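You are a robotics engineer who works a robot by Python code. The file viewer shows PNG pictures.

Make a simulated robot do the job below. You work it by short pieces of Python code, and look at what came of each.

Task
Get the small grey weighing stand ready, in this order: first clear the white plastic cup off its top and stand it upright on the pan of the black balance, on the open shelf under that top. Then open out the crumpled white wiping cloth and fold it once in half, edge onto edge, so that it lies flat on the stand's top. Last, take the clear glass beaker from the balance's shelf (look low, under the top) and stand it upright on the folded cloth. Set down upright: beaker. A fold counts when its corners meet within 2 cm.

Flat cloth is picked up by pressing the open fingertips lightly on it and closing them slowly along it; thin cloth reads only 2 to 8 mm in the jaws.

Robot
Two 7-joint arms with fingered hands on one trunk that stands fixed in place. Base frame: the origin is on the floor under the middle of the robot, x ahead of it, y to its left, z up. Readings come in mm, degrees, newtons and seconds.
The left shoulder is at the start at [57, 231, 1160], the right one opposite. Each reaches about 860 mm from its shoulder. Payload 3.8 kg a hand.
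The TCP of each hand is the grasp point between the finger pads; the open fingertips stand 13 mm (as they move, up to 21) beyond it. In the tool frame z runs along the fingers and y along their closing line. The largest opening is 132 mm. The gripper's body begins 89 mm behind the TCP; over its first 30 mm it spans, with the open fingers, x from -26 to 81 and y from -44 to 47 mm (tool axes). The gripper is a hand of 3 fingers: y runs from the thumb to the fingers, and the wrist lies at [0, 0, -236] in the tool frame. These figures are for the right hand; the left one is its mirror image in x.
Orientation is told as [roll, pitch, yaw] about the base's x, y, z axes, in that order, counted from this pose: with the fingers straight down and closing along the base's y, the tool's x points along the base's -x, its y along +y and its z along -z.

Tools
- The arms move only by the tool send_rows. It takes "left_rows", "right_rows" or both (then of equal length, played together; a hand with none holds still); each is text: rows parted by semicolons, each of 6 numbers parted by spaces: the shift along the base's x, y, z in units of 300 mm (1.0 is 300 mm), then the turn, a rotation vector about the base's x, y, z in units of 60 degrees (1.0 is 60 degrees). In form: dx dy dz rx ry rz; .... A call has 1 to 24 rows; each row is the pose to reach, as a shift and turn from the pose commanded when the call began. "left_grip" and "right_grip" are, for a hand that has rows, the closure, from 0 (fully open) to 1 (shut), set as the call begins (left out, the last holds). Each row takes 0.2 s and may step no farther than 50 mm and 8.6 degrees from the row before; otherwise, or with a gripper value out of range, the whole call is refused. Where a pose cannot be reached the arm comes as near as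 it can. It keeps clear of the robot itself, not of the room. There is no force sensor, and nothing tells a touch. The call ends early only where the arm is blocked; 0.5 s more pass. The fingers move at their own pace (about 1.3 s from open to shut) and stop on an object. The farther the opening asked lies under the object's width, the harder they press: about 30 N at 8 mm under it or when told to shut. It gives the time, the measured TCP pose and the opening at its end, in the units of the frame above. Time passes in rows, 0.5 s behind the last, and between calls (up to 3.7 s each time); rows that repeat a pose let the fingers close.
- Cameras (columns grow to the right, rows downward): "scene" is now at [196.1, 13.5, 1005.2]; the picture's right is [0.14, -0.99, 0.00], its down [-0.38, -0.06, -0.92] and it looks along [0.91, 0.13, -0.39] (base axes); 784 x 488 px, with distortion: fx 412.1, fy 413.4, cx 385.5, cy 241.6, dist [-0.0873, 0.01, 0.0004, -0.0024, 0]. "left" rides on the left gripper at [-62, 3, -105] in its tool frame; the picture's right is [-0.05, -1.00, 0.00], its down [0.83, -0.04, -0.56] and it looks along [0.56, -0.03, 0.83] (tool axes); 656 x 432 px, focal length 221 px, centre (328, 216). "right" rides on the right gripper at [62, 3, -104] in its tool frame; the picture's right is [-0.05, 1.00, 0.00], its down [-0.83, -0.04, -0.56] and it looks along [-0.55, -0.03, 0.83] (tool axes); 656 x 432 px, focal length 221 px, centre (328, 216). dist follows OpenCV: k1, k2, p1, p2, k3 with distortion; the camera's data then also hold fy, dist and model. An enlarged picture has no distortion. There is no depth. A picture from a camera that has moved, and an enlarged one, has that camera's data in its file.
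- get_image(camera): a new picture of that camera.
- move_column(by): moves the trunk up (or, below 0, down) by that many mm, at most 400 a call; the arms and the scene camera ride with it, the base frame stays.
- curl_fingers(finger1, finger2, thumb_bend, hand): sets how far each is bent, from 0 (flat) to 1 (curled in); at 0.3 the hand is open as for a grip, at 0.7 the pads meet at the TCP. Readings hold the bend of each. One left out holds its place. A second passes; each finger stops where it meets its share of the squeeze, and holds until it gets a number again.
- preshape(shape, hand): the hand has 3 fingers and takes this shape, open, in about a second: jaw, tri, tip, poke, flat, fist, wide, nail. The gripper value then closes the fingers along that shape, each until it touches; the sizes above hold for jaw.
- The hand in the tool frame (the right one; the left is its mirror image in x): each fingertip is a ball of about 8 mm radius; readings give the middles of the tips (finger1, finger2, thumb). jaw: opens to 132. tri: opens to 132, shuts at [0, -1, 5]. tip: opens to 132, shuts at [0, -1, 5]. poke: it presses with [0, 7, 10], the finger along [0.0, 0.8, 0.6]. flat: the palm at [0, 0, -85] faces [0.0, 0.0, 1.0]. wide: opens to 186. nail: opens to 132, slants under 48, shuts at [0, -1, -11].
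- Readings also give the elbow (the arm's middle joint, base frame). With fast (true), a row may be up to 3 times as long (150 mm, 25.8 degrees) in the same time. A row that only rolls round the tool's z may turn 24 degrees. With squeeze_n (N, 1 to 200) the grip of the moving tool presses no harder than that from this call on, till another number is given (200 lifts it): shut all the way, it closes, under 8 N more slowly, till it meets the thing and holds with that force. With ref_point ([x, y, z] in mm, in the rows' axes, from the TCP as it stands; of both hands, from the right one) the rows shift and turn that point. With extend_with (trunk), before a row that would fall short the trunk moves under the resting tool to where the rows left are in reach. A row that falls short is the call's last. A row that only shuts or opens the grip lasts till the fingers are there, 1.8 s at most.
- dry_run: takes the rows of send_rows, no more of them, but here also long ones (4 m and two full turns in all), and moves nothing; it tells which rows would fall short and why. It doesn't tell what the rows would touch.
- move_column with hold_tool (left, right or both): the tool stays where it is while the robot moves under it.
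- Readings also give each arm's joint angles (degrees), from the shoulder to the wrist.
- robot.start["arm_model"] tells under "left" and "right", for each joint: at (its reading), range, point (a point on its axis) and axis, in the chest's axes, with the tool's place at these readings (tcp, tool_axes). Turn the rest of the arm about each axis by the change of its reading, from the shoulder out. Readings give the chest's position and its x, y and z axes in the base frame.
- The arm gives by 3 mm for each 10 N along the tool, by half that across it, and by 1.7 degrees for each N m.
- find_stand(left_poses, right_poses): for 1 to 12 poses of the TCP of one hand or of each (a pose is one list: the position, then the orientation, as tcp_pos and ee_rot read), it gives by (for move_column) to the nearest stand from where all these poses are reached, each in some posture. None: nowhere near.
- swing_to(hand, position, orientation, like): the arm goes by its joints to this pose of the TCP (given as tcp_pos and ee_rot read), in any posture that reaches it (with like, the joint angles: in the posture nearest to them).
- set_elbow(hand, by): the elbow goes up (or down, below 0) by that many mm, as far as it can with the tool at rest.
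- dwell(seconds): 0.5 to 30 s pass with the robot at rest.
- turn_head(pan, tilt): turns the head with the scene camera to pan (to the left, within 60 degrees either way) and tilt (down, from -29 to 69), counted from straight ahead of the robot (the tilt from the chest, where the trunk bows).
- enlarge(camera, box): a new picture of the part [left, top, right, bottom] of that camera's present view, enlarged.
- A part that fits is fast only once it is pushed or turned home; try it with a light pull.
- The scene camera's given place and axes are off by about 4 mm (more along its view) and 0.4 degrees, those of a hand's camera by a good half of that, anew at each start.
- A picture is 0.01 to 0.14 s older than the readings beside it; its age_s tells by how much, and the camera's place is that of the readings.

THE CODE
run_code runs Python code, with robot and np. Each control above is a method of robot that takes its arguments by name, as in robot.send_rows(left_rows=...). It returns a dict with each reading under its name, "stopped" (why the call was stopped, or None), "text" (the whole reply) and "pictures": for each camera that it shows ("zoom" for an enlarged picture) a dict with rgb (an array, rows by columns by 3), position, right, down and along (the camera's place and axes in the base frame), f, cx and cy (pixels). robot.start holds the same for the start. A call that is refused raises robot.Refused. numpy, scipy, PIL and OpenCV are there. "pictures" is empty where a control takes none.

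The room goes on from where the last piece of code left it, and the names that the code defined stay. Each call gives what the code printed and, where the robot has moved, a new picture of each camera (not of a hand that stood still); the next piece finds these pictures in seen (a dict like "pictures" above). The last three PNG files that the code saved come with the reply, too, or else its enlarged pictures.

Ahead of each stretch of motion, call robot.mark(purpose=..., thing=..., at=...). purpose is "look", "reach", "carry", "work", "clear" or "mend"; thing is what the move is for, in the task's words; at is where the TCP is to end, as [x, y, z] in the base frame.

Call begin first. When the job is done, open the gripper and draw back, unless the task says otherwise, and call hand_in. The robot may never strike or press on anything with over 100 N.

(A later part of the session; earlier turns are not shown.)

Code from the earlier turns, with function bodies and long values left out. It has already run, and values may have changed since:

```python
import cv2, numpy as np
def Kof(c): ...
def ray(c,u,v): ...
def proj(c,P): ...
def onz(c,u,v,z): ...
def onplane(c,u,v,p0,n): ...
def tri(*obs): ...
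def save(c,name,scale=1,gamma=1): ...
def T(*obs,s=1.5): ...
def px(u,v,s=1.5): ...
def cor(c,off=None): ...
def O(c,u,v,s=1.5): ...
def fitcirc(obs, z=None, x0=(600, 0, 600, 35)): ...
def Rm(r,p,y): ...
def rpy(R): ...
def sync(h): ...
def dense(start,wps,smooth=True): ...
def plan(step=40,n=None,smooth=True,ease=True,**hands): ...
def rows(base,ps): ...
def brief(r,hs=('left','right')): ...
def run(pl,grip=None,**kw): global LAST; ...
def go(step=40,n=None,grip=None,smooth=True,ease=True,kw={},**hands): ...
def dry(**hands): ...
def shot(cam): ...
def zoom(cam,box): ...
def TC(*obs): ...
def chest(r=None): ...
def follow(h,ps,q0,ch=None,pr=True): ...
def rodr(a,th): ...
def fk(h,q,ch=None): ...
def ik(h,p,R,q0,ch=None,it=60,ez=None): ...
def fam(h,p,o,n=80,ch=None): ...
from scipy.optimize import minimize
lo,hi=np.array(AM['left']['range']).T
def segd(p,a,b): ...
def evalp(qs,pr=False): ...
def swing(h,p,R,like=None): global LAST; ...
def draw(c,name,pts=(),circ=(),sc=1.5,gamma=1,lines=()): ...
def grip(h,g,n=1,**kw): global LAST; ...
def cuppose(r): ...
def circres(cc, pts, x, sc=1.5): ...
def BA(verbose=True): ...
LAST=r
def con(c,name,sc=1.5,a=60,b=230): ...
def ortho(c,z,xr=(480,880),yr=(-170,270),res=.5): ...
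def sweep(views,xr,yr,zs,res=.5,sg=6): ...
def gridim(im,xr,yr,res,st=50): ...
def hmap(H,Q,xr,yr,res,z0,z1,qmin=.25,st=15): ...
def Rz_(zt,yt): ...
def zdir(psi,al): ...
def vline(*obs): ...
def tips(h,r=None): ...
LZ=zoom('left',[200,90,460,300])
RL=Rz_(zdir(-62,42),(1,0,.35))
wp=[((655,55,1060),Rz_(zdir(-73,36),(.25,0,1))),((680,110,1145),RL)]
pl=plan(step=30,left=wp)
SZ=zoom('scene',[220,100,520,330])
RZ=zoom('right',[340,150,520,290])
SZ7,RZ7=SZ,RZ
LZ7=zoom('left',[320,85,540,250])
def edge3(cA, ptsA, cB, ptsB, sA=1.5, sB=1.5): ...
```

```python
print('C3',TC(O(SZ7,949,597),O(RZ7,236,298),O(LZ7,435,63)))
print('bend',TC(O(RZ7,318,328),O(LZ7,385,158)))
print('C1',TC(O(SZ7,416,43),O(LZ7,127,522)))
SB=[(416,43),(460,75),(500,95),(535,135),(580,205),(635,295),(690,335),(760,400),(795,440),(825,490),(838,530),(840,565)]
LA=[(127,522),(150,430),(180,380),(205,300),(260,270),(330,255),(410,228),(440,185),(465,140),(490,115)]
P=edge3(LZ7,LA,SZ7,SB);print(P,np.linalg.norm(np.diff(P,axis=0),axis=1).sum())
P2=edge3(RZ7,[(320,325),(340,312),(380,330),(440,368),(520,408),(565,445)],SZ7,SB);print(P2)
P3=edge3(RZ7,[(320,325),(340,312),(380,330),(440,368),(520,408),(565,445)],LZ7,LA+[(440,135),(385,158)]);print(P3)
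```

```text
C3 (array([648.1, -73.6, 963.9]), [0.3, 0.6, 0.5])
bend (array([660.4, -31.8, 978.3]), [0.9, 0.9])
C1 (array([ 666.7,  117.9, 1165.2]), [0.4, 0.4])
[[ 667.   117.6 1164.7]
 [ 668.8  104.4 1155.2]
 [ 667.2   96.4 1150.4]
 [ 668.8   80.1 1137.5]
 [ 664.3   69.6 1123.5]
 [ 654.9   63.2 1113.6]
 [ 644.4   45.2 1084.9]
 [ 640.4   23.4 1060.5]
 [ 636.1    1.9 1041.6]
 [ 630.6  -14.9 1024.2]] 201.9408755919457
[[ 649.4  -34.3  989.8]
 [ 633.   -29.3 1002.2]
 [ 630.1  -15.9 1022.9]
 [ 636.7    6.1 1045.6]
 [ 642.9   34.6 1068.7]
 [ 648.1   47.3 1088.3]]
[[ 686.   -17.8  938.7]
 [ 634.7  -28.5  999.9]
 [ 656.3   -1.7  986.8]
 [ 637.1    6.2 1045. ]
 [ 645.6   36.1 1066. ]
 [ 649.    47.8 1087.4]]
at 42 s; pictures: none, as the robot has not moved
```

```python
CAB=np.array([[530,-650],[558,-303],[697,-206],[1000,-225]],float)
def cabd(p): return min(segd(p[:2],CAB[i],CAB[i+1]) for i in range(3))*(-1 if (p[0]>558 and p[1]<min(-206,-303+(p[0]-558)*.698)) else 1)
def body(h,F):
    a,b,pts,_=F;sx=1 if h=='right' else -1
    return [(a,45),(a-b[:,2]*60,60),(a-b[:,2]*115,48),(a-b[:,2]*112+b[:,0]*65*sx,25),(pts[6],42),(pts[5],45),((2*pts[5]+pts[3])/3,45),((pts[5]+2*pts[3])/3,48),(pts[3],55)]
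def clear(h,F,other):
    B=body(h,F)
    return min(cabd(p)-r for p,r in B),min(np.linalg.norm(p-q)-r-s_ for p,r in B for q,s_ in other)
LB_=body('left',fk('left',LAST['left_joint angles']))+[(np.array([650,50,1070.]),60)]
RR=Rz_(zdir(52,48),(1,0,.2));preR=np.array([610,-105,1085.])
qb,e=ik('right',preR,RR,[107,58,-56,85,100,-69,50],ez=1200);print(qb,e,clear('right',fk('right',qb),LB_))
q0r=np.array(LAST['right_joint angles'])
def evalr(qs,pr=False):
    c=0
    for A,B in zip(qs[:-1],qs[1:]):
        F=[fk('right',A+(B-A)*u) for u in np.linspace(0,1,9)]
        for i,(a,b,pts,_) in enumerate(F):
            dev=segd(a,F[0][0],F[-1][0]);dc,dl=clear('right',F[i],LB_)
            c+=5*max(0,dev-140)+8*max(0,55-dc)+8*max(0,70-dl)+5*max(0,1085-a[2])+5*max(0,280-pts[5][0])
            if i: c+=np.linalg.norm(a-F[i-1][0])+.5*np.linalg.norm(pts[5]-F[i-1][2][5])+1.5*np.degrees(np.linalg.norm(cv2.Rodrigues(b@F[i-1][1].T)[0]))
            if pr: print(np.round(a),'dev',round(dev),'cab',round(dc),'left',round(dl),'z',np.round(b[:,2]*100),'cam',np.round(b[:,0]*100),'elb',np.round(pts[3]),'wr',np.round(pts[5]))
        c+=2*abs(B-A).max()
    return c
print(evalr([q0r,qb],True))
best=None
for qi in ([140,90,-110,110,35,0,85],[100,100,-70,120,35,0,85]):
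    so=minimize(lambda x:evalr([q0r,np.clip(x,lo+5,hi-5),qb]),np.array(qi,float),method='Powell',options={'maxfev':1000,'xtol':.5})
    print(so.fun,so.x)
    if best is None or so.fun<best.fun: best=so
qmr=np.clip(best.x,lo+5,hi-5);evalr([q0r,qmr,qb],True)
```

```text
[105.4  69.3 -64.1  95.5 101.  -58.7  52.9] 0.012274470961750703 (np.float64(41.137932643587305), np.float64(55.78624251206773))
[ 402. -177. 1320.] dev 0 cab 141 left 314 z [  -0.   -0. -100.] cam [-100.    0.    0.] elb [ 217. -360. 1408.] wr [ 402. -177. 1556.]
[ 406.  -66. 1311.] dev 107 cab 134 left 233 z [-11.  47. -88.] cam [-96. -28.  -3.] elb [ 241. -367. 1387.] wr [ 431. -176. 1518.]
[ 410.   18. 1356.] dev 197 cab 116 left 194 z [-19.  83. -53.] cam [-94. -32. -15.] elb [ 263. -375. 1364.] wr [ 456. -178. 1480.]
[ 448.   52. 1421.] dev 254 cab 101 left 184 z [-12.  99.  -8.] cam [-98. -13. -18.] elb [ 280. -384. 1338.] wr [ 475. -182. 1441.]
[ 527.   38. 1459.] dev 284 cab 87 left 172 z [15. 96. 24.] cam [-99.  16.  -1.] elb [ 294. -394. 1311.] wr [ 491. -188. 1403.]
[ 621.   -4. 1432.] dev 285 cab 75 left 151 z [51. 82. 28.] cam [-86.  43.  28.] elb [ 304. -405. 1283.] wr [ 502. -196. 1366.]
[ 686.  -49. 1335.] dev 238 cab 62 left 138 z [75. 66.  3.] cam [-58.  63.  52.] elb [ 310. -417. 1255.] wr [ 509. -206. 1329.]
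[ 684.  -83. 1203.] dev 137 cab 45 left 86 z [ 73.  57. -39.] cam [-27.  75.  60.] elb [ 312. -429. 1227.] wr [ 513. -217. 1294.]
[ 610. -105. 1085.] dev 0 cab 41 left 56 z [ 41.  53. -74.] cam [-11.  84.  54.] elb [ 310. -441. 1200.] wr [ 513. -230. 1261.]
4828.713987005259
1745.9137025469895 [ 166.3   86.6 -130.3  124.3   24.1    6.4  122. ]
1773.998892635044 [ 144.5   97.5 -109.2  139.8   32.2   -8.7  106.3]
[ 402. -177. 1320.] dev 0 cab 141 left 314 z [  -0.   -0. -100.] cam [-100.    0.    0.] elb [ 217. -360. 1408.] wr [ 402. -177. 1556.]
[ 405. -137. 1295.] dev 21 cab 145 left 276 z [ -1.  21. -98.] cam [-100.   -7.   -0.] elb [ 214. -376. 1401.] wr [ 408. -186. 1526.]
[ 404.  -97. 1280.] dev 45 cab 136 left 250 z [ -4.  42. -91.] cam [-100.  -10.   -0.] elb [ 211. -391. 1394.] wr [ 413. -195. 1494.]
[ 403.  -62. 1274.] dev 65 cab 128 left 228 z [ -5.  61. -79.] cam [-100.   -7.    0.] elb [ 206. -406. 1385.] wr [ 415. -205. 1461.]
[ 407.  -35. 1275.] dev 79 cab 124 left 208 z [ -3.  77. -64.] cam [-100.   -1.    3.] elb [ 202. -421. 1376.] wr [ 414. -216. 1427.]
[ 420.  -19. 1278.] dev 82 cab 122 left 189 z [  4.  88. -48.] cam [-99.  10.   9.] elb [ 197. -435. 1367.] wr [ 409. -226. 1392.]
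[ 440.  -17. 1277.] dev 70 cab 125 left 171 z [ 16.  93. -34.] cam [-95.  24.  19.] elb [ 191. -448. 1356.] wr [ 402. -236. 1356.]
[ 466.  -28. 1265.] dev 43 cab 133 left 159 z [ 32.  92. -24.] cam [-87.  38.  30.] elb [ 185. -461. 1345.] wr [ 390. -245. 1322.]
[ 490.  -52. 1239.] dev 0 cab 143 left 149 z [ 49.  85. -21.] cam [-73.  53.  43.] elb [ 178. -474. 1334.] wr [ 374. -252. 1289.]
[ 490.  -52. 1239.] dev 0 cab 143 left 149 z [ 49.  85. -21.] cam [-73.  53.  43.] elb [ 178. -474. 1334.] wr [ 374. -252. 1289.]
[ 534.  -58. 1251.] dev 43 cab 127 left 135 z [ 60.  78. -18.] cam [-67.  61.  42.] elb [ 198. -466. 1329.] wr [ 392. -242. 1293.]
[ 574.  -67. 1252.] dev 75 cab 113 left 124 z [ 69.  70. -18.] cam [-58.  69.  43.] elb [ 218. -460. 1321.] wr [ 410. -231. 1294.]
[ 607.  -78. 1242.] dev 94 cab 93 left 113 z [ 76.  61. -22.] cam [-48.  76.  45.] elb [ 238. -454. 1310.] wr [ 427. -223. 1294.]
[ 631.  -89. 1219.] dev 99 cab 74 left 100 z [ 79.  54. -31.] cam [-37.  81.  47.] elb [ 257. -449. 1294.] wr [ 445. -216. 1292.]
[ 643.  -99. 1188.] dev 91 cab 61 left 85 z [ 77.  48. -42.] cam [-26.  84.  48.] elb [ 274. -445. 1275.] wr [ 462. -212. 1288.]
[ 644. -104. 1152.] dev 69 cab 55 left 70 z [ 70.  46. -55.] cam [-18.  85.  49.] elb [ 289. -442. 1253.] wr [ 479. -213. 1281.]
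[ 632. -106. 1116.] dev 37 cab 55 left 59 z [ 58.  47. -66.] cam [-13.  86.  50.] elb [ 301. -441. 1227.] wr [ 496. -219. 1272.]
[ 610. -105. 1085.] dev 0 cab 41 left 56 z [ 41.  53. -74.] cam [-11.  84.  54.] elb [ 310. -441. 1200.] wr [ 513. -230. 1261.]
at 42 s; pictures: none, as the robot has not moved
```

```python
robot.mark(purpose='work',thing='white wiping cloth, open out',at=[672,75,1250])
wp=[((672,75,1250),RL)]
d=dry(left=wp)
r=go(left=wp,step=25)
S8=shot('scene');SZ8=zoom('scene',[250,150,520,330]);RZ8=zoom('right',[345,150,495,260]);LZ8=zoom('left',[300,110,520,290])
draw(SZ8,'a.png');draw(RZ8,'b.png');draw(LZ8,'c.png')
```

```text
every row is in reach
left fingertips at the last pose, as now bent (base frame): [[675.0, 62.0, 1255.0], [681.0, 80.0, 1241.0], [668.0, 71.0, 1244.0]]
t 43.1 stopped None chest [22.5, -0.1, 1131.3]
left [672.0, 75.6, 1249.8] [31.4, -38.4, -106.3] w 0.2 elb [354.1, 333.8, 1258.9] q [121.6, 50.5, -57.0, 51.4, 112.4, -78.0, 29.5]
at 45 s; pictures: scene, left, a.png, b.png, c.png
```

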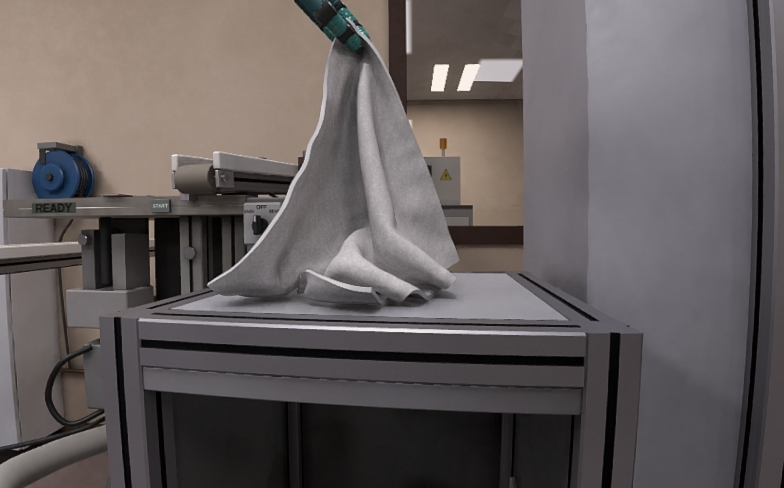

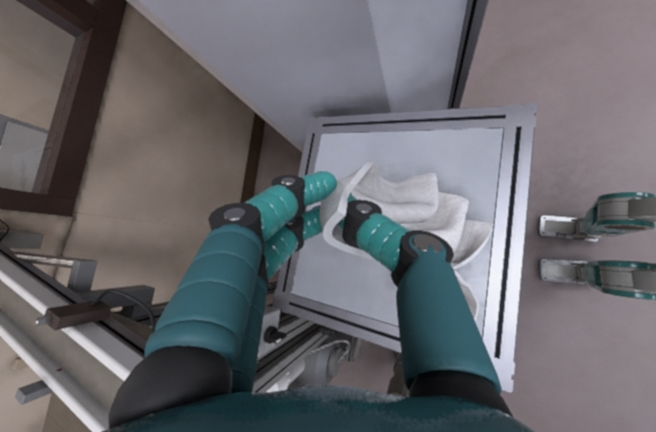

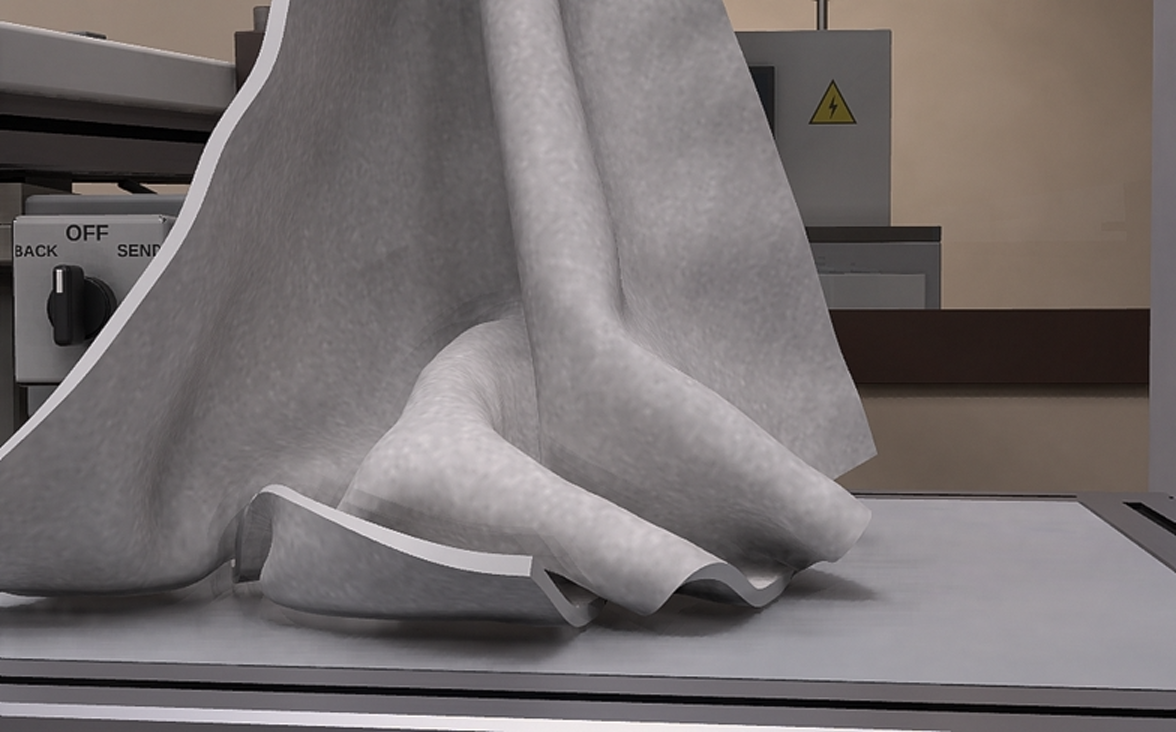

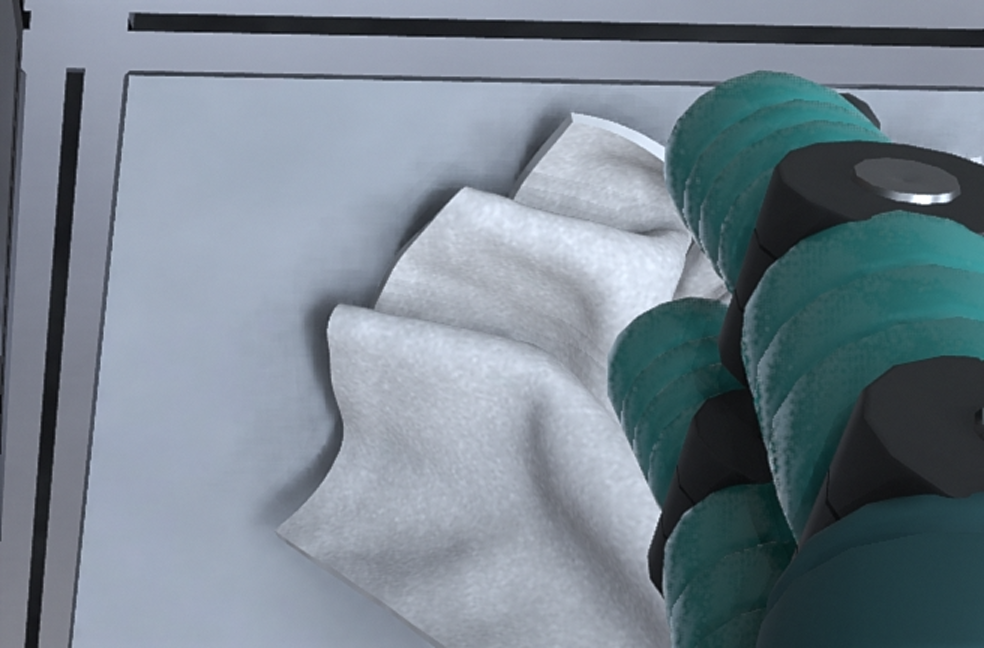

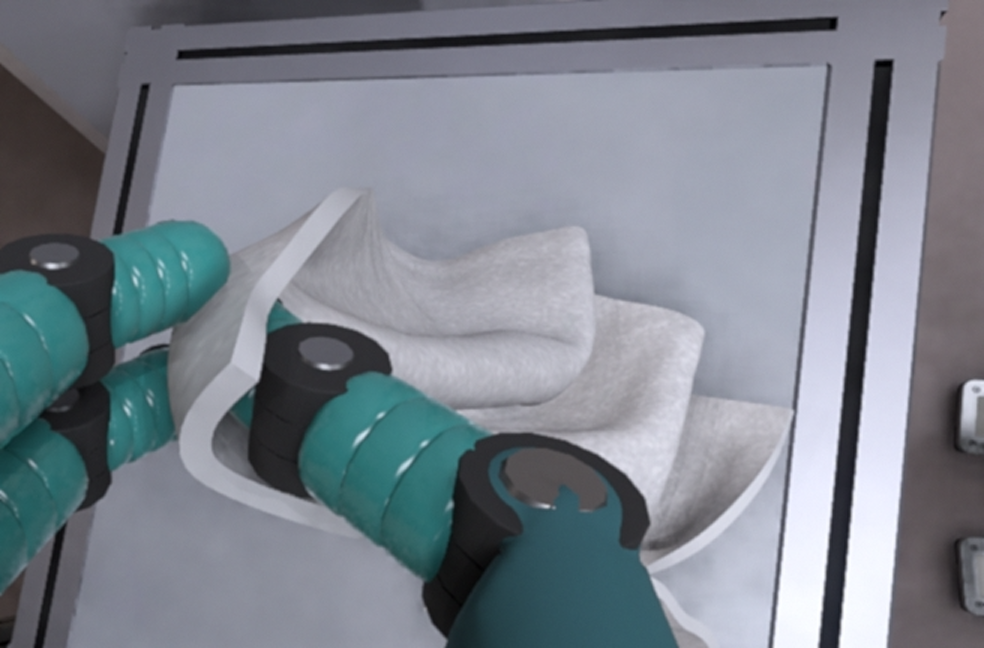

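```python
SZ9=zoom('scene',[290,0,410,75]);draw(SZ9,'a.png',pts=list(tips('left')))
print(LAST['left_fingertips'])
print('C3',TC(O(SZ8,877,455),O(RZ8,277,531),O(LZ8,368,190)))
print('edge up',edge3(RZ8,[(277,531),(340,576),(430,643)],SZ8,[(877,455),(845,370),(805,230),(775,140),(735,10)]))
print('edge low',edge3(SZ8,[(877,455),(838,478)],RZ8,[(277,531),(320,485),(343,435),(330,370)]))
print('edge low2',edge3(RZ8,[(277,531),(320,485),(343,435),(330,370),(330,315)],LZ8,[(368,190),(385,235),(430,260),(480,245),(580,226)]))
print('C2',TC(O(SZ8,532,565),O(RZ8,573,117),O(LZ8,793,410)))
```

```text
[[-12.6, 3.9, 5.8], [12.2, 5.5, 6.5], [0.4, -5.9, 4.4]]
C3 (array([706.2, -52.2, 990.6]), [3.9, 2.9, 4.0])
edge up [[ 712.8  -50.2  987.2]
 [ 701.2  -34.7 1029.8]
 [ 686.8  -17.2 1082.7]]
edge low [[712.8 -50.2 987.2]
 [700.4 -37.1 981.2]]
edge low2 [[702.9 -53.  998.3]
 [691.4 -32.9 983.2]
 [667.5 -25.2 980.3]
 [635.1 -34.  979.3]
 [608.6 -37.9 980.9]]
C2 (array([529.1,  40. , 980.5]), [0.4, 0.6, 0.3])
at 45 s; pictures: a.png
```

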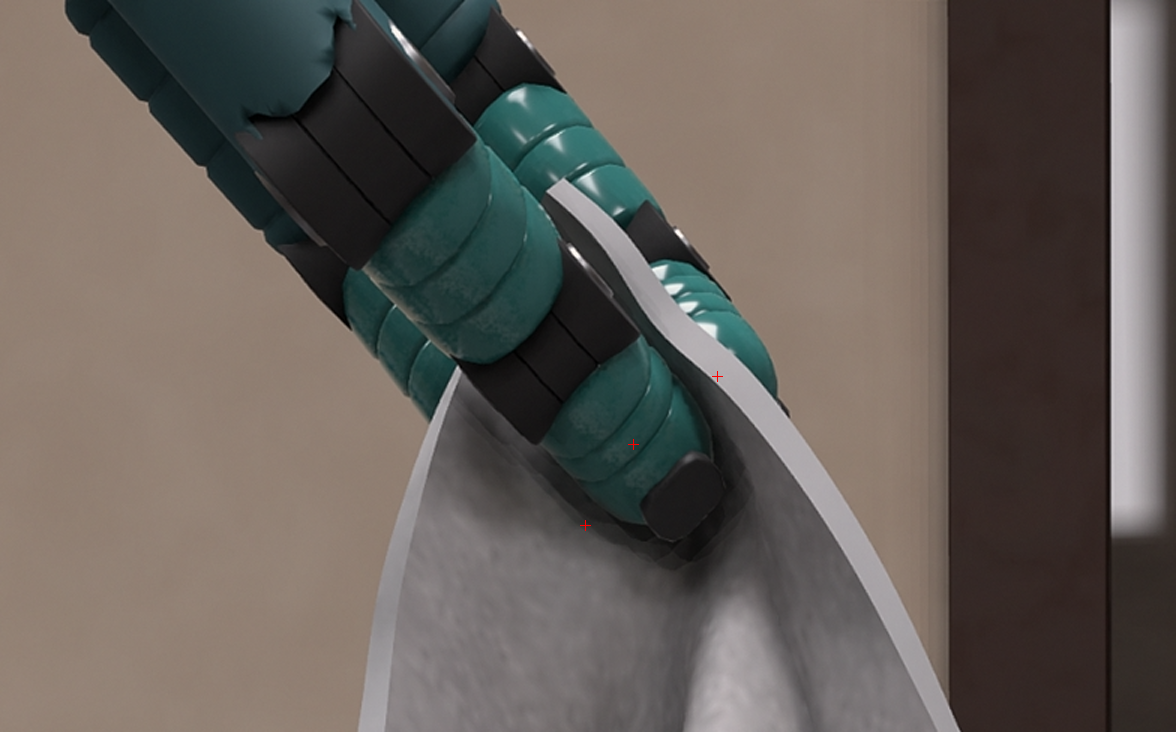

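```python
RL2=Rz_(zdir(-92,26),(1,0,.35));pL2=np.array([570,85,1305.])
pl=plan(step=26,left=[(pL2,RL2)]);d=dry(left=pl['left']);qs=follow('left',pl['left'][-1:],LAST['left_joint angles'])
if 'every row' in d['text']:
    robot.mark(purpose='work',thing='white wiping cloth, open out',at=pL2.tolist())
    r=run(pl);print(r['left_fingertips'])
    S9=shot('scene');SZ9=zoom('scene',[270,130,540,320]);RZ9=zoom('right',[345,140,495,260]);LZ9=zoom('left',[280,110,540,300])
    draw(SZ9,'a.png');draw(RZ9,'b.png');draw(LZ9,'c.png')
```

```text
every row is in reach
left fingertips at the last pose, as now bent (base frame): [[570.0, 74.0, 1314.0], [578.0, 84.0, 1293.0], [564.0, 81.0, 1301.0]]
[ 570.   85. 1305.] [  30.5  -59.4 -126.3] err 0.0 q [114.  56. -43.  55. 135. -89.  26.] elb [ 347.  373. 1234.] wr [ 577.  297. 1409.]
t 47.2 stopped None chest [22.1, -0.1, 1131.7]
left [570.1, 86.5, 1306.0] [30.7, -59.4, -126.4] w 0.2 elb [347.6, 372.7, 1235.9] q [114.3, 55.5, -43.1, 54.8, 135.1, -89.1, 25.8]
[[-12.6, 3.9, 5.8], [12.1, 3.5, 5.0], [0.4, -5.9, 4.4]]
at 50 s; pictures: scene, left, a.png, b.png, c.png
```

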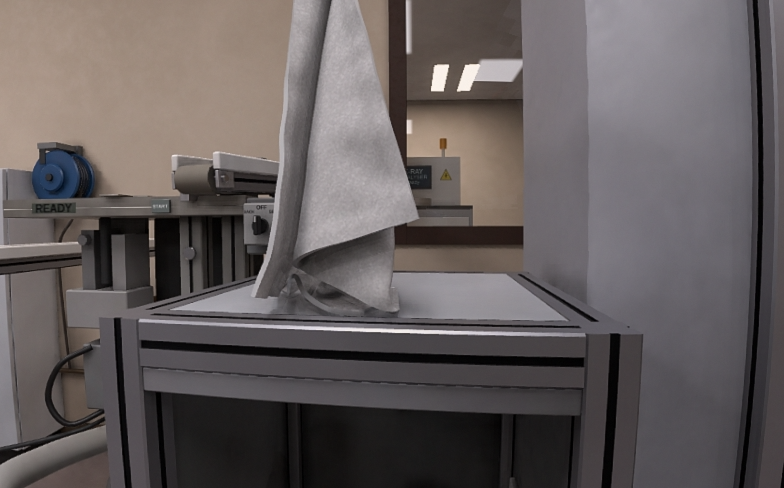

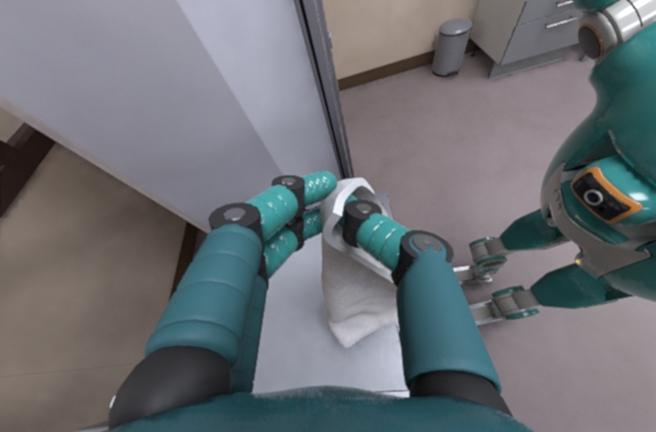

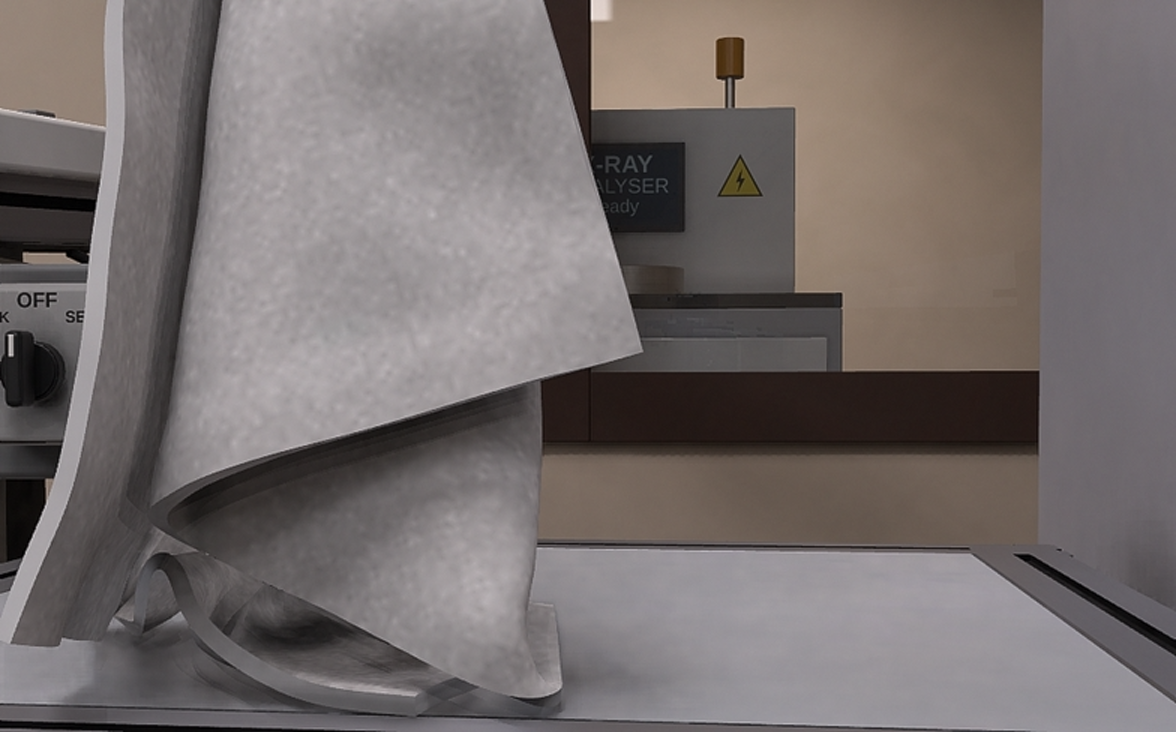

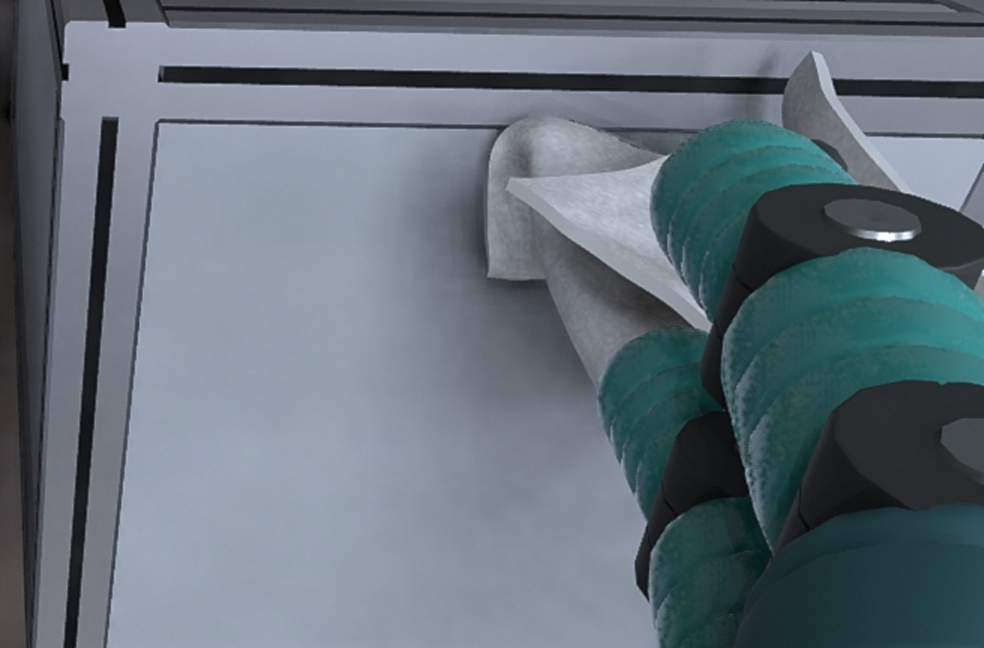

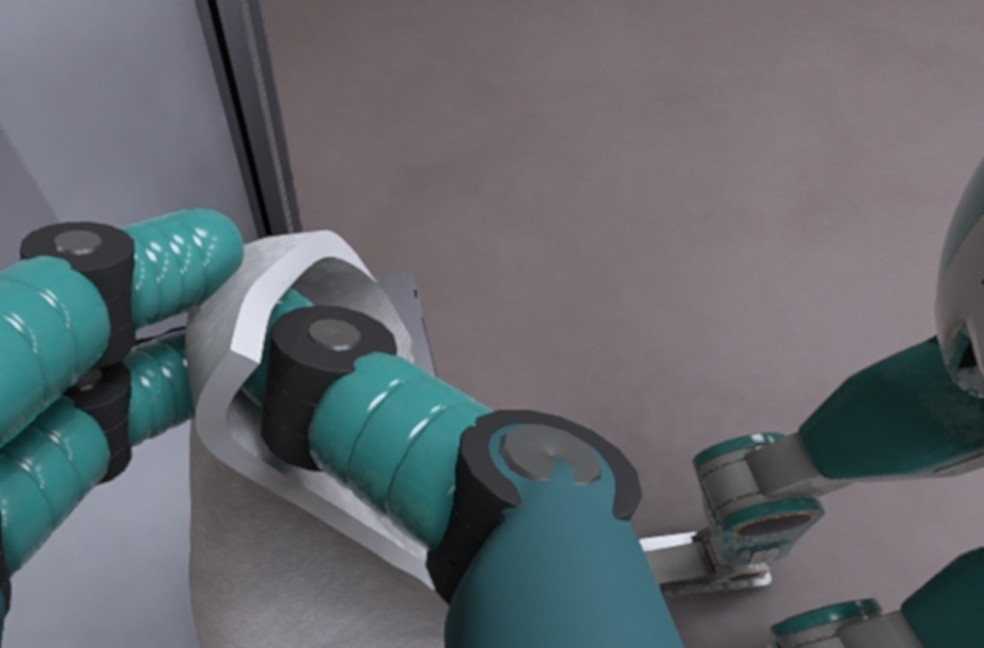

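```python
C3=TC(O(SZ9,642,351),O(RZ9,510,180));print('C3',C3)
print('C4',TC(O(S9,253,296,1),O(RZ9,818,53)))
print('up',edge3(RZ9,[(510,180),(600,238),(700,315)],SZ9,[(642,351),(600,205),(575,110),(543,0)]))
print('low',edge3(RZ9,[(510,180),(580,176),(660,158)],SZ9,[(642,351),(540,378),(400,415),(250,460),(160,505)]))
SZ10=zoom('scene',[230,0,450,330]);draw(SZ10,'a.png')
p,R=np.array(LAST['left_tcp_pos']),Rm(*LAST['left_ee_rot'])
```

```text
C3 (array([ 511.9,   -2.1, 1036.1]), [2.2, 2.2])
C4 (array([491.1, 125.4, 980.4]), [0.4, 0.4])
up [[ 511.9   -2.1 1036.1]
 [ 515.3   10.7 1075.6]
 [ 523.1   23.1 1112.5]]
low [[ 511.9   -2.1 1036.1]
 [ 513.3   21.6 1031.4]
 [ 511.5   52.5 1023.2]]
at 50 s; pictures: a.png
```

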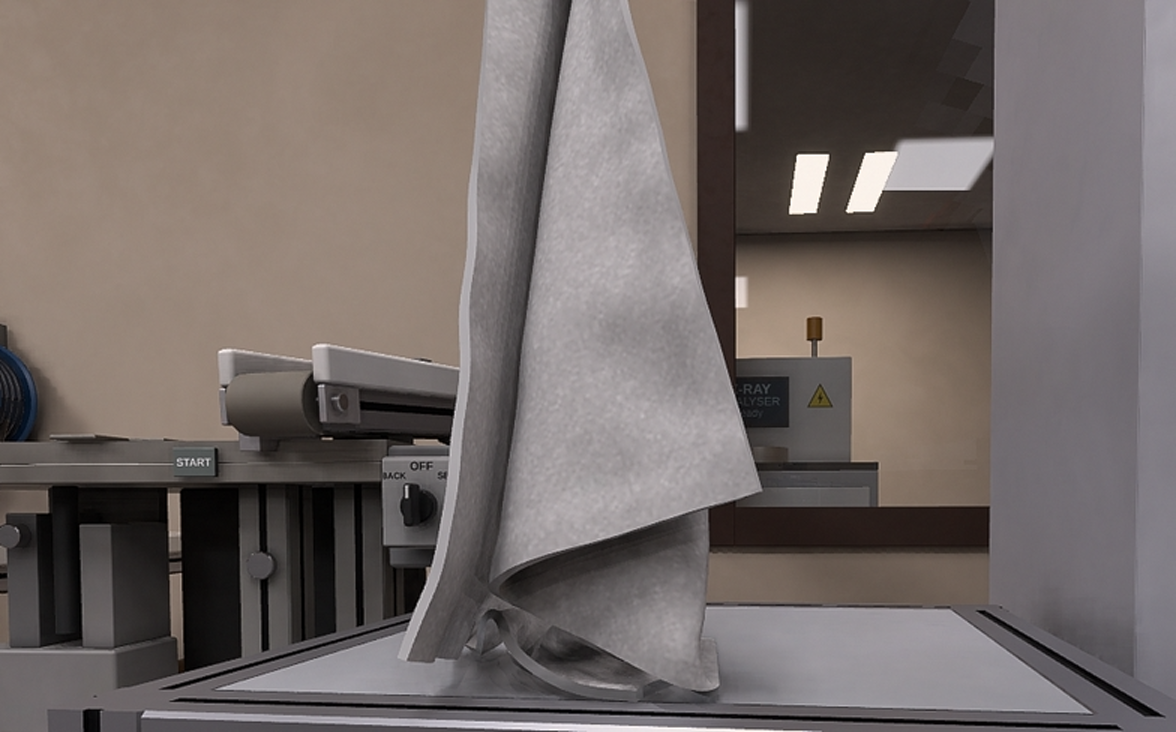

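```python
print('2nd layer',edge3(RZ9,[(545,280),(570,330),(598,385)],SZ9,[(528,620),(535,540),(541,440),(540,380),(520,250),(490,100)]))
LB_=body('left',fk('left',LAST['left_joint angles']))+[(np.array(p,float),r_) for p,r_ in [((530,40,1060),40),((545,55,1140),40),((555,70,1220),35),((530,100,1060),40)]]
RR=Rz_(zdir(72,2),(1,0,0));g3=np.array([514,25,1052.]);preR=g3-RR[:,2]*95+[0,0,8]
print(preR,rpy(RR))
fam('right',preR,RR)
fam('right',g3,RR)
```

```text
2nd layer [[ 559.4   22.8 1021.4]
 [ 568.4   25.3 1043.8]
 [ 579.2   29.1 1064.5]]
[ 484.7  -65.3 1063.3] [ 18.   87.9 -90. ]
-- right [ 484.7  -65.3 1063.3] [[-0.   1.   0.3]
 [ 0.  -0.3  1. ]
 [ 1.   0.  -0. ]]
[ 43.  16.  14. 120.  85. -77.  56.] [ 212. -305.  849.]
[  51.   -5.   30.  120.   73. -100.   51.] [ 229. -191.  856.]
[  55.  -12.   38.  120.   68. -109.   48.] [ 238. -150.  872.]
[ 41.  45.  -6. 120. 102. -46.  54.] [ 204. -440.  917.]
[ 40.  33.   3. 120.  94. -59.  56.] [ 205. -388.  879.]
[  60.  -16.   44.  121.   64. -115.   45.] [ 244. -123.  888.]
[ 55.  74. -37. 120. 153. -18.  15.] [ 216. -516. 1063.]
[  70.   82.  -57.  121. -164.  -17.  -25.] [ 225. -519. 1119.]
[  82.   84.  -73.  121. -143.  -20.  -44.] [ 232. -515. 1153.]
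[  96.   85.  -91.  122. -129.  -24.  -57.] [ 239. -507. 1184.]
[ 128.   79. -131.  121. -109.  -40.  -72.] [ 260. -469. 1258.]
[  43.   16.   13.  120.  -95.   77. -124.] [ 212. -307.  849.]
[  55.  -11.   37.  120. -112.  108. -131.] [ 237. -155.  870.]
[  41.   44.   -5.  120.  -79.   47. -126.] [ 204. -436.  913.]
[  40.   34.    1.  120.  -85.   57. -124.] [ 205. -397.  884.]
[  58.  -15.   42.  121. -115.  113. -134.] [ 242. -133.  882.]
[  41.   49.   -9.  120.  -74.   41. -128.] [ 205. -457.  936.]
[  57.   76.  -40.  121.  -20.   17. -172.] [ 218. -518. 1073.]
[ 69.  82. -57. 121.  15.  17. 157.] [ 225. -519. 1117.]
[ 72.  82. -60. 121.  20.  17. 151.] [ 227. -519. 1125.]
[-65. 136.  68. 113.  60.  34. 120.] [ 232. -478. 1219.]
[ 124.   81. -126.  121.   69.   37.  109.] [ 257. -477. 1246.]
-- right [ 514.   25. 1052.] [[-0.   1.   0.3]
 [ 0.  -0.3  1. ]
 [ 1.   0.  -0. ]]
[ 49.  -1.  10. 113.  68. -80.  51.] [ 226. -204.  852.]
[ 52. -13.  20. 113.  61. -92.  45.] [ 222. -141.  865.]
[ 51.  34. -17. 113.  86. -43.  60.] [ 254. -374.  905.]
[ 55. -19.  28. 114.  56. -98.  41.] [ 221. -106.  881.]
[ 53.  40. -23. 113.  90. -36.  61.] [ 261. -399.  929.]
[ 76.  64. -60. 115. 164.  -6.   4.] [ 294. -460. 1074.]
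[  84.   67.  -71.  115. -133.   -8.  -56.] [ 301. -459. 1110.]
[  94.   68.  -84.  115. -110.  -15.  -76.] [ 307. -453. 1145.]
[ 106.   68.  -99.  115. -100.  -23.  -83.] [ 314. -441. 1184.]
[ 126.   62. -126.  114.  -89.  -40.  -85.] [ 326. -396. 1255.]
[  48.   13.   -1.  113. -105.   66. -124.] [ 235. -276.  857.]
[  52.   39.  -21.  113.  -91.   38. -119.] [ 259. -393.  923.]
[  54.  -18.   26.  114. -123.   97. -138.] [ 221. -116.  876.]
[  56.   47.  -30.  114.  -85.   28. -120.] [ 269. -423.  961.]
[  60.   52.  -35.  114.  -80.   22. -122.] [ 275. -436.  985.]
[  75.   64.  -59.  115.  -21.    6. -172.] [ 293. -459. 1072.]
[ 80.  66. -65. 115.  20.   6. 149.] [ 297. -460. 1091.]
[ 95.  68. -85. 115.  72.  15. 103.] [ 308. -452. 1149.]
[ 128.   61. -129.  114.   92.   42.   95.] [ 327. -389. 1262.]
at 50 s; pictures: none, as the robot has not moved
```

```python
RR=Rz_(zdir(72,4),(1,0,0));preR=g3-RR[:,2]*100+[0,0,10]
qb,e=ik('right',preR,RR,[41,45,-6,120,102,-46,54],ez=905);print(qb,e,clear('right',fk('right',qb),LB_))
def evalr(qs,pr=False):
    c=0
    for A,B in zip(qs[:-1],qs[1:]):
        F=[fk('right',A+(B-A)*u) for u in np.linspace(0,1,9)]
        for i,(a,b,pts,_) in enumerate(F):
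            dev=segd(a,F[0][0],F[-1][0]);dc,dl=clear('right',F[i],LB_)
            c+=5*max(0,dev-140)+8*max(0,60-dc)+8*max(0,55-dl)+5*max(0,1065-a[2])+5*max(0,280-pts[5][0])+5*max(0,340-a[0])
            if i: c+=np.linalg.norm(a-F[i-1][0])+.5*np.linalg.norm(pts[5]-F[i-1][2][5])+1.5*np.degrees(np.linalg.norm(cv2.Rodrigues(b@F[i-1][1].T)[0]))
            if pr: print(np.round(a),'dev',round(dev),'cab',round(dc),'left',round(dl),'z',np.round(b[:,2]*100),'cam',np.round(b[:,0]*100),'elb',np.round(pts[3]),'wr',np.round(pts[5]))
        c+=2*abs(B-A).max()
    return c
print(evalr([q0r,qb],True))
best=None
for qi in ([140,90,-110,130,25,0,110],[100,90,-70,130,35,20,100]):
    so=minimize(lambda x:evalr([q0r,np.clip(x,lo+8,hi-8),qb]),np.array(qi,float),method='Powell',options={'maxfev':1000,'xtol':.5})
    print(so.fun,so.x)
    if best is None or so.fun<best.fun: best=so
qmr=np.clip(best.x,lo+8,hi-8);evalr([q0r,qmr,qb],True)
```

```text
[ 41.5  40.6  -0.9 120.2  97.1 -54.   57.4] 0.016177996549868328 (np.float64(102.34064415232027), np.float64(34.775484354262645))
[ 401. -178. 1322.] dev 0 cab 140 left 218 z [   0.   -0. -100.] cam [-100.    0.   -0.] elb [ 216. -361. 1411.] wr [ 401. -178. 1559.]
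[ 388.  -38. 1276.] dev 118 cab 150 left 121 z [-24.  42. -88.] cam [-92. -40.   6.] elb [ 272. -354. 1371.] wr [ 444. -137. 1483.]
[ 354.   61. 1296.] dev 224 cab 133 left 95 z [-49.  73. -48.] cam [-83. -55.   0.] elb [ 318. -353. 1315.] wr [ 469. -112. 1408.]
[ 364.  101. 1355.] dev 276 cab 120 left 82 z [-49.  87.   6.] cam [-87. -49.   1.] elb [ 349. -357. 1248.] wr [ 480. -104. 1340.]
[ 433.   90. 1390.] dev 274 cab 109 left 41 z [-21.  86.  46.] cam [-91. -34.  23.] elb [ 362. -366. 1174.] wr [ 482. -114. 1281.]
[ 522.   52. 1358.] dev 247 cab 102 left -11 z [19. 81. 55.] cam [-80. -20.  57.] elb [ 355. -379. 1096.] wr [ 477. -140. 1228.]
[ 575.    9. 1265.] dev 199 cab 102 left -4 z [46. 81. 37.] cam [-52.  -9.  85.] elb [ 326. -395. 1022.] wr [ 466. -181. 1178.]
[ 561.  -29. 1156.] dev 117 cab 87 left 2 z [49. 87. 11.] cam [-21.  -1.  98.] elb [ 277. -410.  957.] wr [ 446. -234. 1130.]
[ 483.  -70. 1069.] dev 0 cab 102 left 35 z [31. 95. -7.] cam [  0.   7. 100.] elb [ 209. -423.  905.] wr [ 410. -294. 1085.]
6133.1665733823875
2645.418206091239 [ 165.8   69.3 -124.2  137.6   49.2   -5.9  212.1]
1826.1096076273868 [ 65.1 159.6 -39.  129.8  28.4  47.5 194.7]
[ 401. -178. 1322.] dev 0 cab 140 left 218 z [   0.   -0. -100.] cam [-100.    0.   -0.] elb [ 216. -361. 1411.] wr [ 401. -178. 1559.]
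[ 401. -172. 1274.] dev 22 cab 90 left 212 z [-16.  29. -94.] cam [-99.  -2.  16.] elb [ 235. -413. 1361.] wr [ 438. -240. 1498.]
[ 390. -173. 1250.] dev 23 cab 62 left 212 z [-26.  55. -80.] cam [-95.  -1.  30.] elb [ 230. -460. 1313.] wr [ 451. -302. 1439.]
[ 376. -181. 1245.] dev 10 cab 67 left 224 z [-27.  75. -60.] cam [-90.   2.  43.] elb [ 203. -499. 1273.] wr [ 441. -358. 1387.]
[ 364. -194. 1249.] dev 8 cab 91 left 242 z [-21.  88. -42.] cam [-83.   7.  56.] elb [ 160. -527. 1248.] wr [ 414. -403. 1348.]
[ 355. -205. 1257.] dev 24 cab 126 left 258 z [ -9.  96. -27.] cam [-72.  13.  68.] elb [ 109. -540. 1243.] wr [ 377. -431. 1321.]
[ 351. -209. 1262.] dev 31 cab 153 left 264 z [  6.  98. -19.] cam [-57.  19.  80.] elb [  59. -538. 1257.] wr [ 337. -440. 1307.]
[ 354. -203. 1255.] dev 23 cab 161 left 256 z [ 21.  96. -19.] cam [-39.  26.  89.] elb [  18. -519. 1287.] wr [ 304. -430. 1300.]
[ 361. -190. 1230.] dev 0 cab 165 left 234 z [ 34.  90. -26.] cam [-15.  33.  93.] elb [  -5. -485. 1329.] wr [ 280. -403. 1292.]
[ 361. -190. 1230.] dev 0 cab 165 left 234 z [ 34.  90. -26.] cam [-15.  33.  93.] elb [  -5. -485. 1329.] wr [ 280. -403. 1292.]
[ 412. -172. 1248.] dev 52 cab 127 left 199 z [41. 91. -7.] cam [-28.  20.  94.] elb [  47. -516. 1296.] wr [ 314. -386. 1266.]
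[ 460. -164. 1254.] dev 93 cab 95 left 175 z [50. 86.  6.] cam [-33.  13.  93.] elb [  95. -537. 1253.] wr [ 342. -368. 1239.]
[ 501. -161. 1243.] dev 120 cab 71 left 158 z [59. 80. 12.] cam [-32.   9.  94.] elb [ 138. -546. 1200.] wr [ 363. -350. 1214.]
[ 533. -156. 1214.] dev 131 cab 60 left 139 z [65. 75. 10.] cam [-25.   8.  96.] elb [ 172. -544. 1141.] wr [ 379. -334. 1189.]
[ 549. -144. 1173.] dev 123 cab 61 left 117 z [67. 74.  3.] cam [-15.   9.  98.] elb [ 196. -530. 1078.] wr [ 391. -320. 1165.]
[ 546. -123. 1128.] dev 95 cab 74 left 93 z [62. 79. -5.] cam [-5. 11. 99.] elb [ 211. -504. 1016.] wr [ 400. -309. 1141.]
[ 523.  -96. 1091.] dev 52 cab 92 left 55 z [ 49.  87. -10.] cam [ 1. 11. 99.] elb [ 215. -468.  958.] wr [ 407. -301. 1114.]
[ 483.  -70. 1069.] dev 0 cab 102 left 35 z [31. 95. -7.] cam [  0.   7. 100.] elb [ 209. -423.  905.] wr [ 410. -294. 1085.]
at 50 s; pictures: none, as the robot has not moved
```

```python
_ev=evalr
def evalr2(x):
    q=np.clip(x,lo+8,hi-8);el=fk('right',q)[2][3]
    return _ev([q0r,q,qb])+6*max(0,130-el[0])+3*np.abs(x-q).sum()
best=None
for qi in ([100,100,-75,125,20,35,140],[80,100,-55,125,35,20,120],[120,95,-100,125,20,40,140]):
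    so=minimize(evalr2,np.array(qi,float),method='Nelder-Mead',options={'maxfev':700,'initial_simplex':np.array(qi,float)+np.r_[np.zeros((1,7)),np.eye(7)*12]})
    print(so.fun,so.x)
    if best is None or so.fun<best.fun: best=so
qmr=np.clip(best.x,lo+8,hi-8);evalr([q0r,qmr,qb],True)
```

```text
1733.11000260855 [ 69.3 105.4 -29.1 122.8  -0.1  37.1 154.5]
1720.118630779873 [ 61.3 104.8 -32.6 133.5  25.1  17.8 129.2]
1745.4894543466085 [ 67.2 105.1 -26.8 123.4   6.   36.4 119.6]
[ 401. -178. 1322.] dev 0 cab 140 left 218 z [   0.   -0. -100.] cam [-100.    0.   -0.] elb [ 216. -361. 1411.] wr [ 401. -178. 1559.]
[ 407. -135. 1267.] dev 13 cab 111 left 178 z [-14.  28. -95.] cam [-99. -14.  11.] elb [ 247. -393. 1368.] wr [ 440. -201. 1492.]
[ 398. -101. 1240.] dev 35 cab 78 left 152 z [-26.  54. -80.] cam [-96. -21.  17.] elb [ 262. -425. 1322.] wr [ 460. -228. 1429.]
[ 388.  -81. 1234.] dev 55 cab 60 left 143 z [-32.  75. -58.] cam [-95. -23.  23.] elb [ 261. -457. 1279.] wr [ 464. -257. 1372.]
[ 385.  -74. 1240.] dev 64 cab 61 left 144 z [-29.  89. -35.] cam [-93. -19.  30.] elb [ 247. -485. 1243.] wr [ 454. -284. 1323.]
[ 390.  -78. 1248.] dev 60 cab 79 left 143 z [-18.  97. -14.] cam [-91. -11.  40.] elb [ 222. -510. 1217.] wr [ 433. -308. 1281.]
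[ 401.  -88. 1246.] dev 47 cab 106 left 142 z [ -2. 100.  -1.] cam [-86.  -1.  51.] elb [ 191. -528. 1204.] wr [ 405. -324. 1248.]
[ 414.  -99. 1229.] dev 27 cab 136 left 136 z [18. 98.  4.] cam [-76.  11.  64.] elb [ 159. -540. 1202.] wr [ 373. -331. 1221.]
[ 423. -109. 1194.] dev 0 cab 148 left 126 z [36. 93. -2.] cam [-60.  25.  76.] elb [ 131. -545. 1213.] wr [ 339. -330. 1199.]
[ 423. -109. 1194.] dev 0 cab 148 left 126 z [36. 93. -2.] cam [-60.  25.  76.] elb [ 131. -545. 1213.] wr [ 339. -330. 1199.]
[ 459. -108. 1206.] dev 37 cab 129 left 111 z [45. 89.  7.] cam [-57.  22.  79.] elb [ 158. -545. 1177.] wr [ 352. -318. 1188.]
[ 491. -111. 1204.] dev 66 cab 112 left 101 z [54. 83. 11.] cam [-51.  21.  84.] elb [ 180. -541. 1138.] wr [ 364. -308. 1177.]
[ 518. -114. 1189.] dev 85 cab 99 left 93 z [61. 79. 10.] cam [-41.  21.  89.] elb [ 197. -532. 1098.] wr [ 375. -300. 1166.]
[ 535. -114. 1165.] dev 91 cab 92 left 86 z [64. 77.  5.] cam [-31.  20.  93.] elb [ 210. -518. 1057.] wr [ 384. -295. 1153.]
[ 540. -108. 1135.] dev 84 cab 91 left 78 z [63. 78. -2.] cam [-19.  18.  96.] elb [ 217. -501. 1016.] wr [ 392. -292. 1140.]
[ 532.  -97. 1106.] dev 64 cab 96 left 59 z [56. 82. -8.] cam [-10.  16.  98.] elb [ 219. -478.  977.] wr [ 399. -291. 1125.]
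[ 513.  -83. 1083.] dev 35 cab 99 left 41 z [ 45.  89. -10.] cam [-3. 13. 99.] elb [ 216. -453.  940.] wr [ 406. -292. 1107.]
[ 483.  -70. 1069.] dev 0 cab 102 left 35 z [31. 95. -7.] cam [  0.   7. 100.] elb [ 209. -423.  905.] wr [ 410. -294. 1085.]
at 50 s; pictures: none, as the robot has not moved
```

```python
print(qmr,qb,preR,g3)
robot.mark(purpose='reach',thing='white wiping cloth, second corner',at=g3.tolist())
a,b,_,_=fk('right',qmr)
r=swing('right',a,b,qmr)
if not r['stopped'] and abs(np.array(r['right_joint angles'])-qmr).max()<60:
    r=swing('right',preR,RR,qb)
brief(LAST);print(LAST['left_fingertips'])
```

```text
[ 61.3 104.8 -32.6 133.5  25.1  17.8 129.2] [ 41.5  40.6  -0.9 120.2  97.1 -54.   57.4] [ 483.2  -69.9 1069. ] [ 514.   25. 1052.]
t 54.2 stopped None chest [21.7, 0.7, 1131.4]
right [423.0, -109.3, 1193.5] [88.5, 49.2, -22.4] w 132.3 elb [130.3, -549.1, 1213.8] q [61.3, 104.7, -32.8, 133.6, 26.3, 17.5, 127.9]
t 57.8 stopped None chest [21.9, 0.3, 1130.8]
right [484.3, -68.9, 1069.6] [18.7, 85.6, -89.3] w 132.3 elb [213.2, -510.3, 1034.5] q [49.4, 69.0, -25.8, 120.5, 127.8, -24.8, 38.7]
t 57.8 stopped None chest [21.9, 0.3, 1130.8]
left [570.0, 84.5, 1307.5] [30.7, -59.4, -126.5] w 0.2 elb [345.6, 374.8, 1235.6] q [114.2, 55.4, -43.1, 54.8, 135.1, -89.0, 25.8]
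right [484.3, -68.9, 1069.6] [18.7, 85.6, -89.3] w 132.3 elb [213.2, -510.3, 1034.5] q [49.4, 69.0, -25.8, 120.5, 127.8, -24.8, 38.7]
[[-12.6, 3.9, 5.8], [12.1, 3.5, 5.0], [0.4, -5.9, 4.4]]
at 58 s; pictures: scene, right
```

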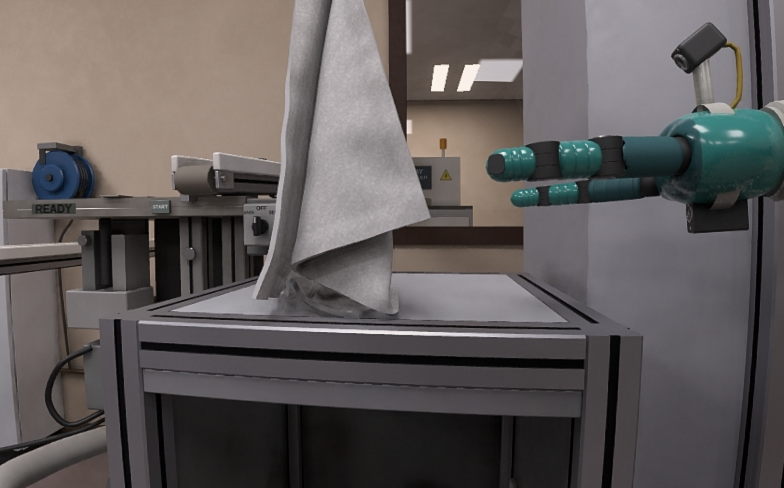

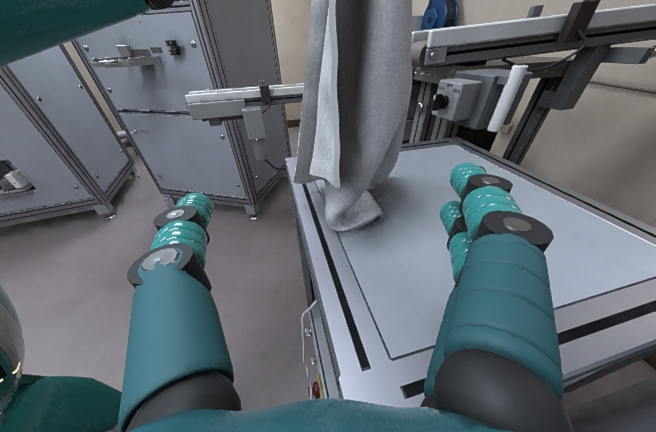

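```python
SZ=zoom('scene',[340,130,480,250]);RZ=zoom('right',[280,70,420,230]);draw(SZ,'a.png');draw(RZ,'b.png')
```

```text
at 59 s; pictures: a.png, b.png
```

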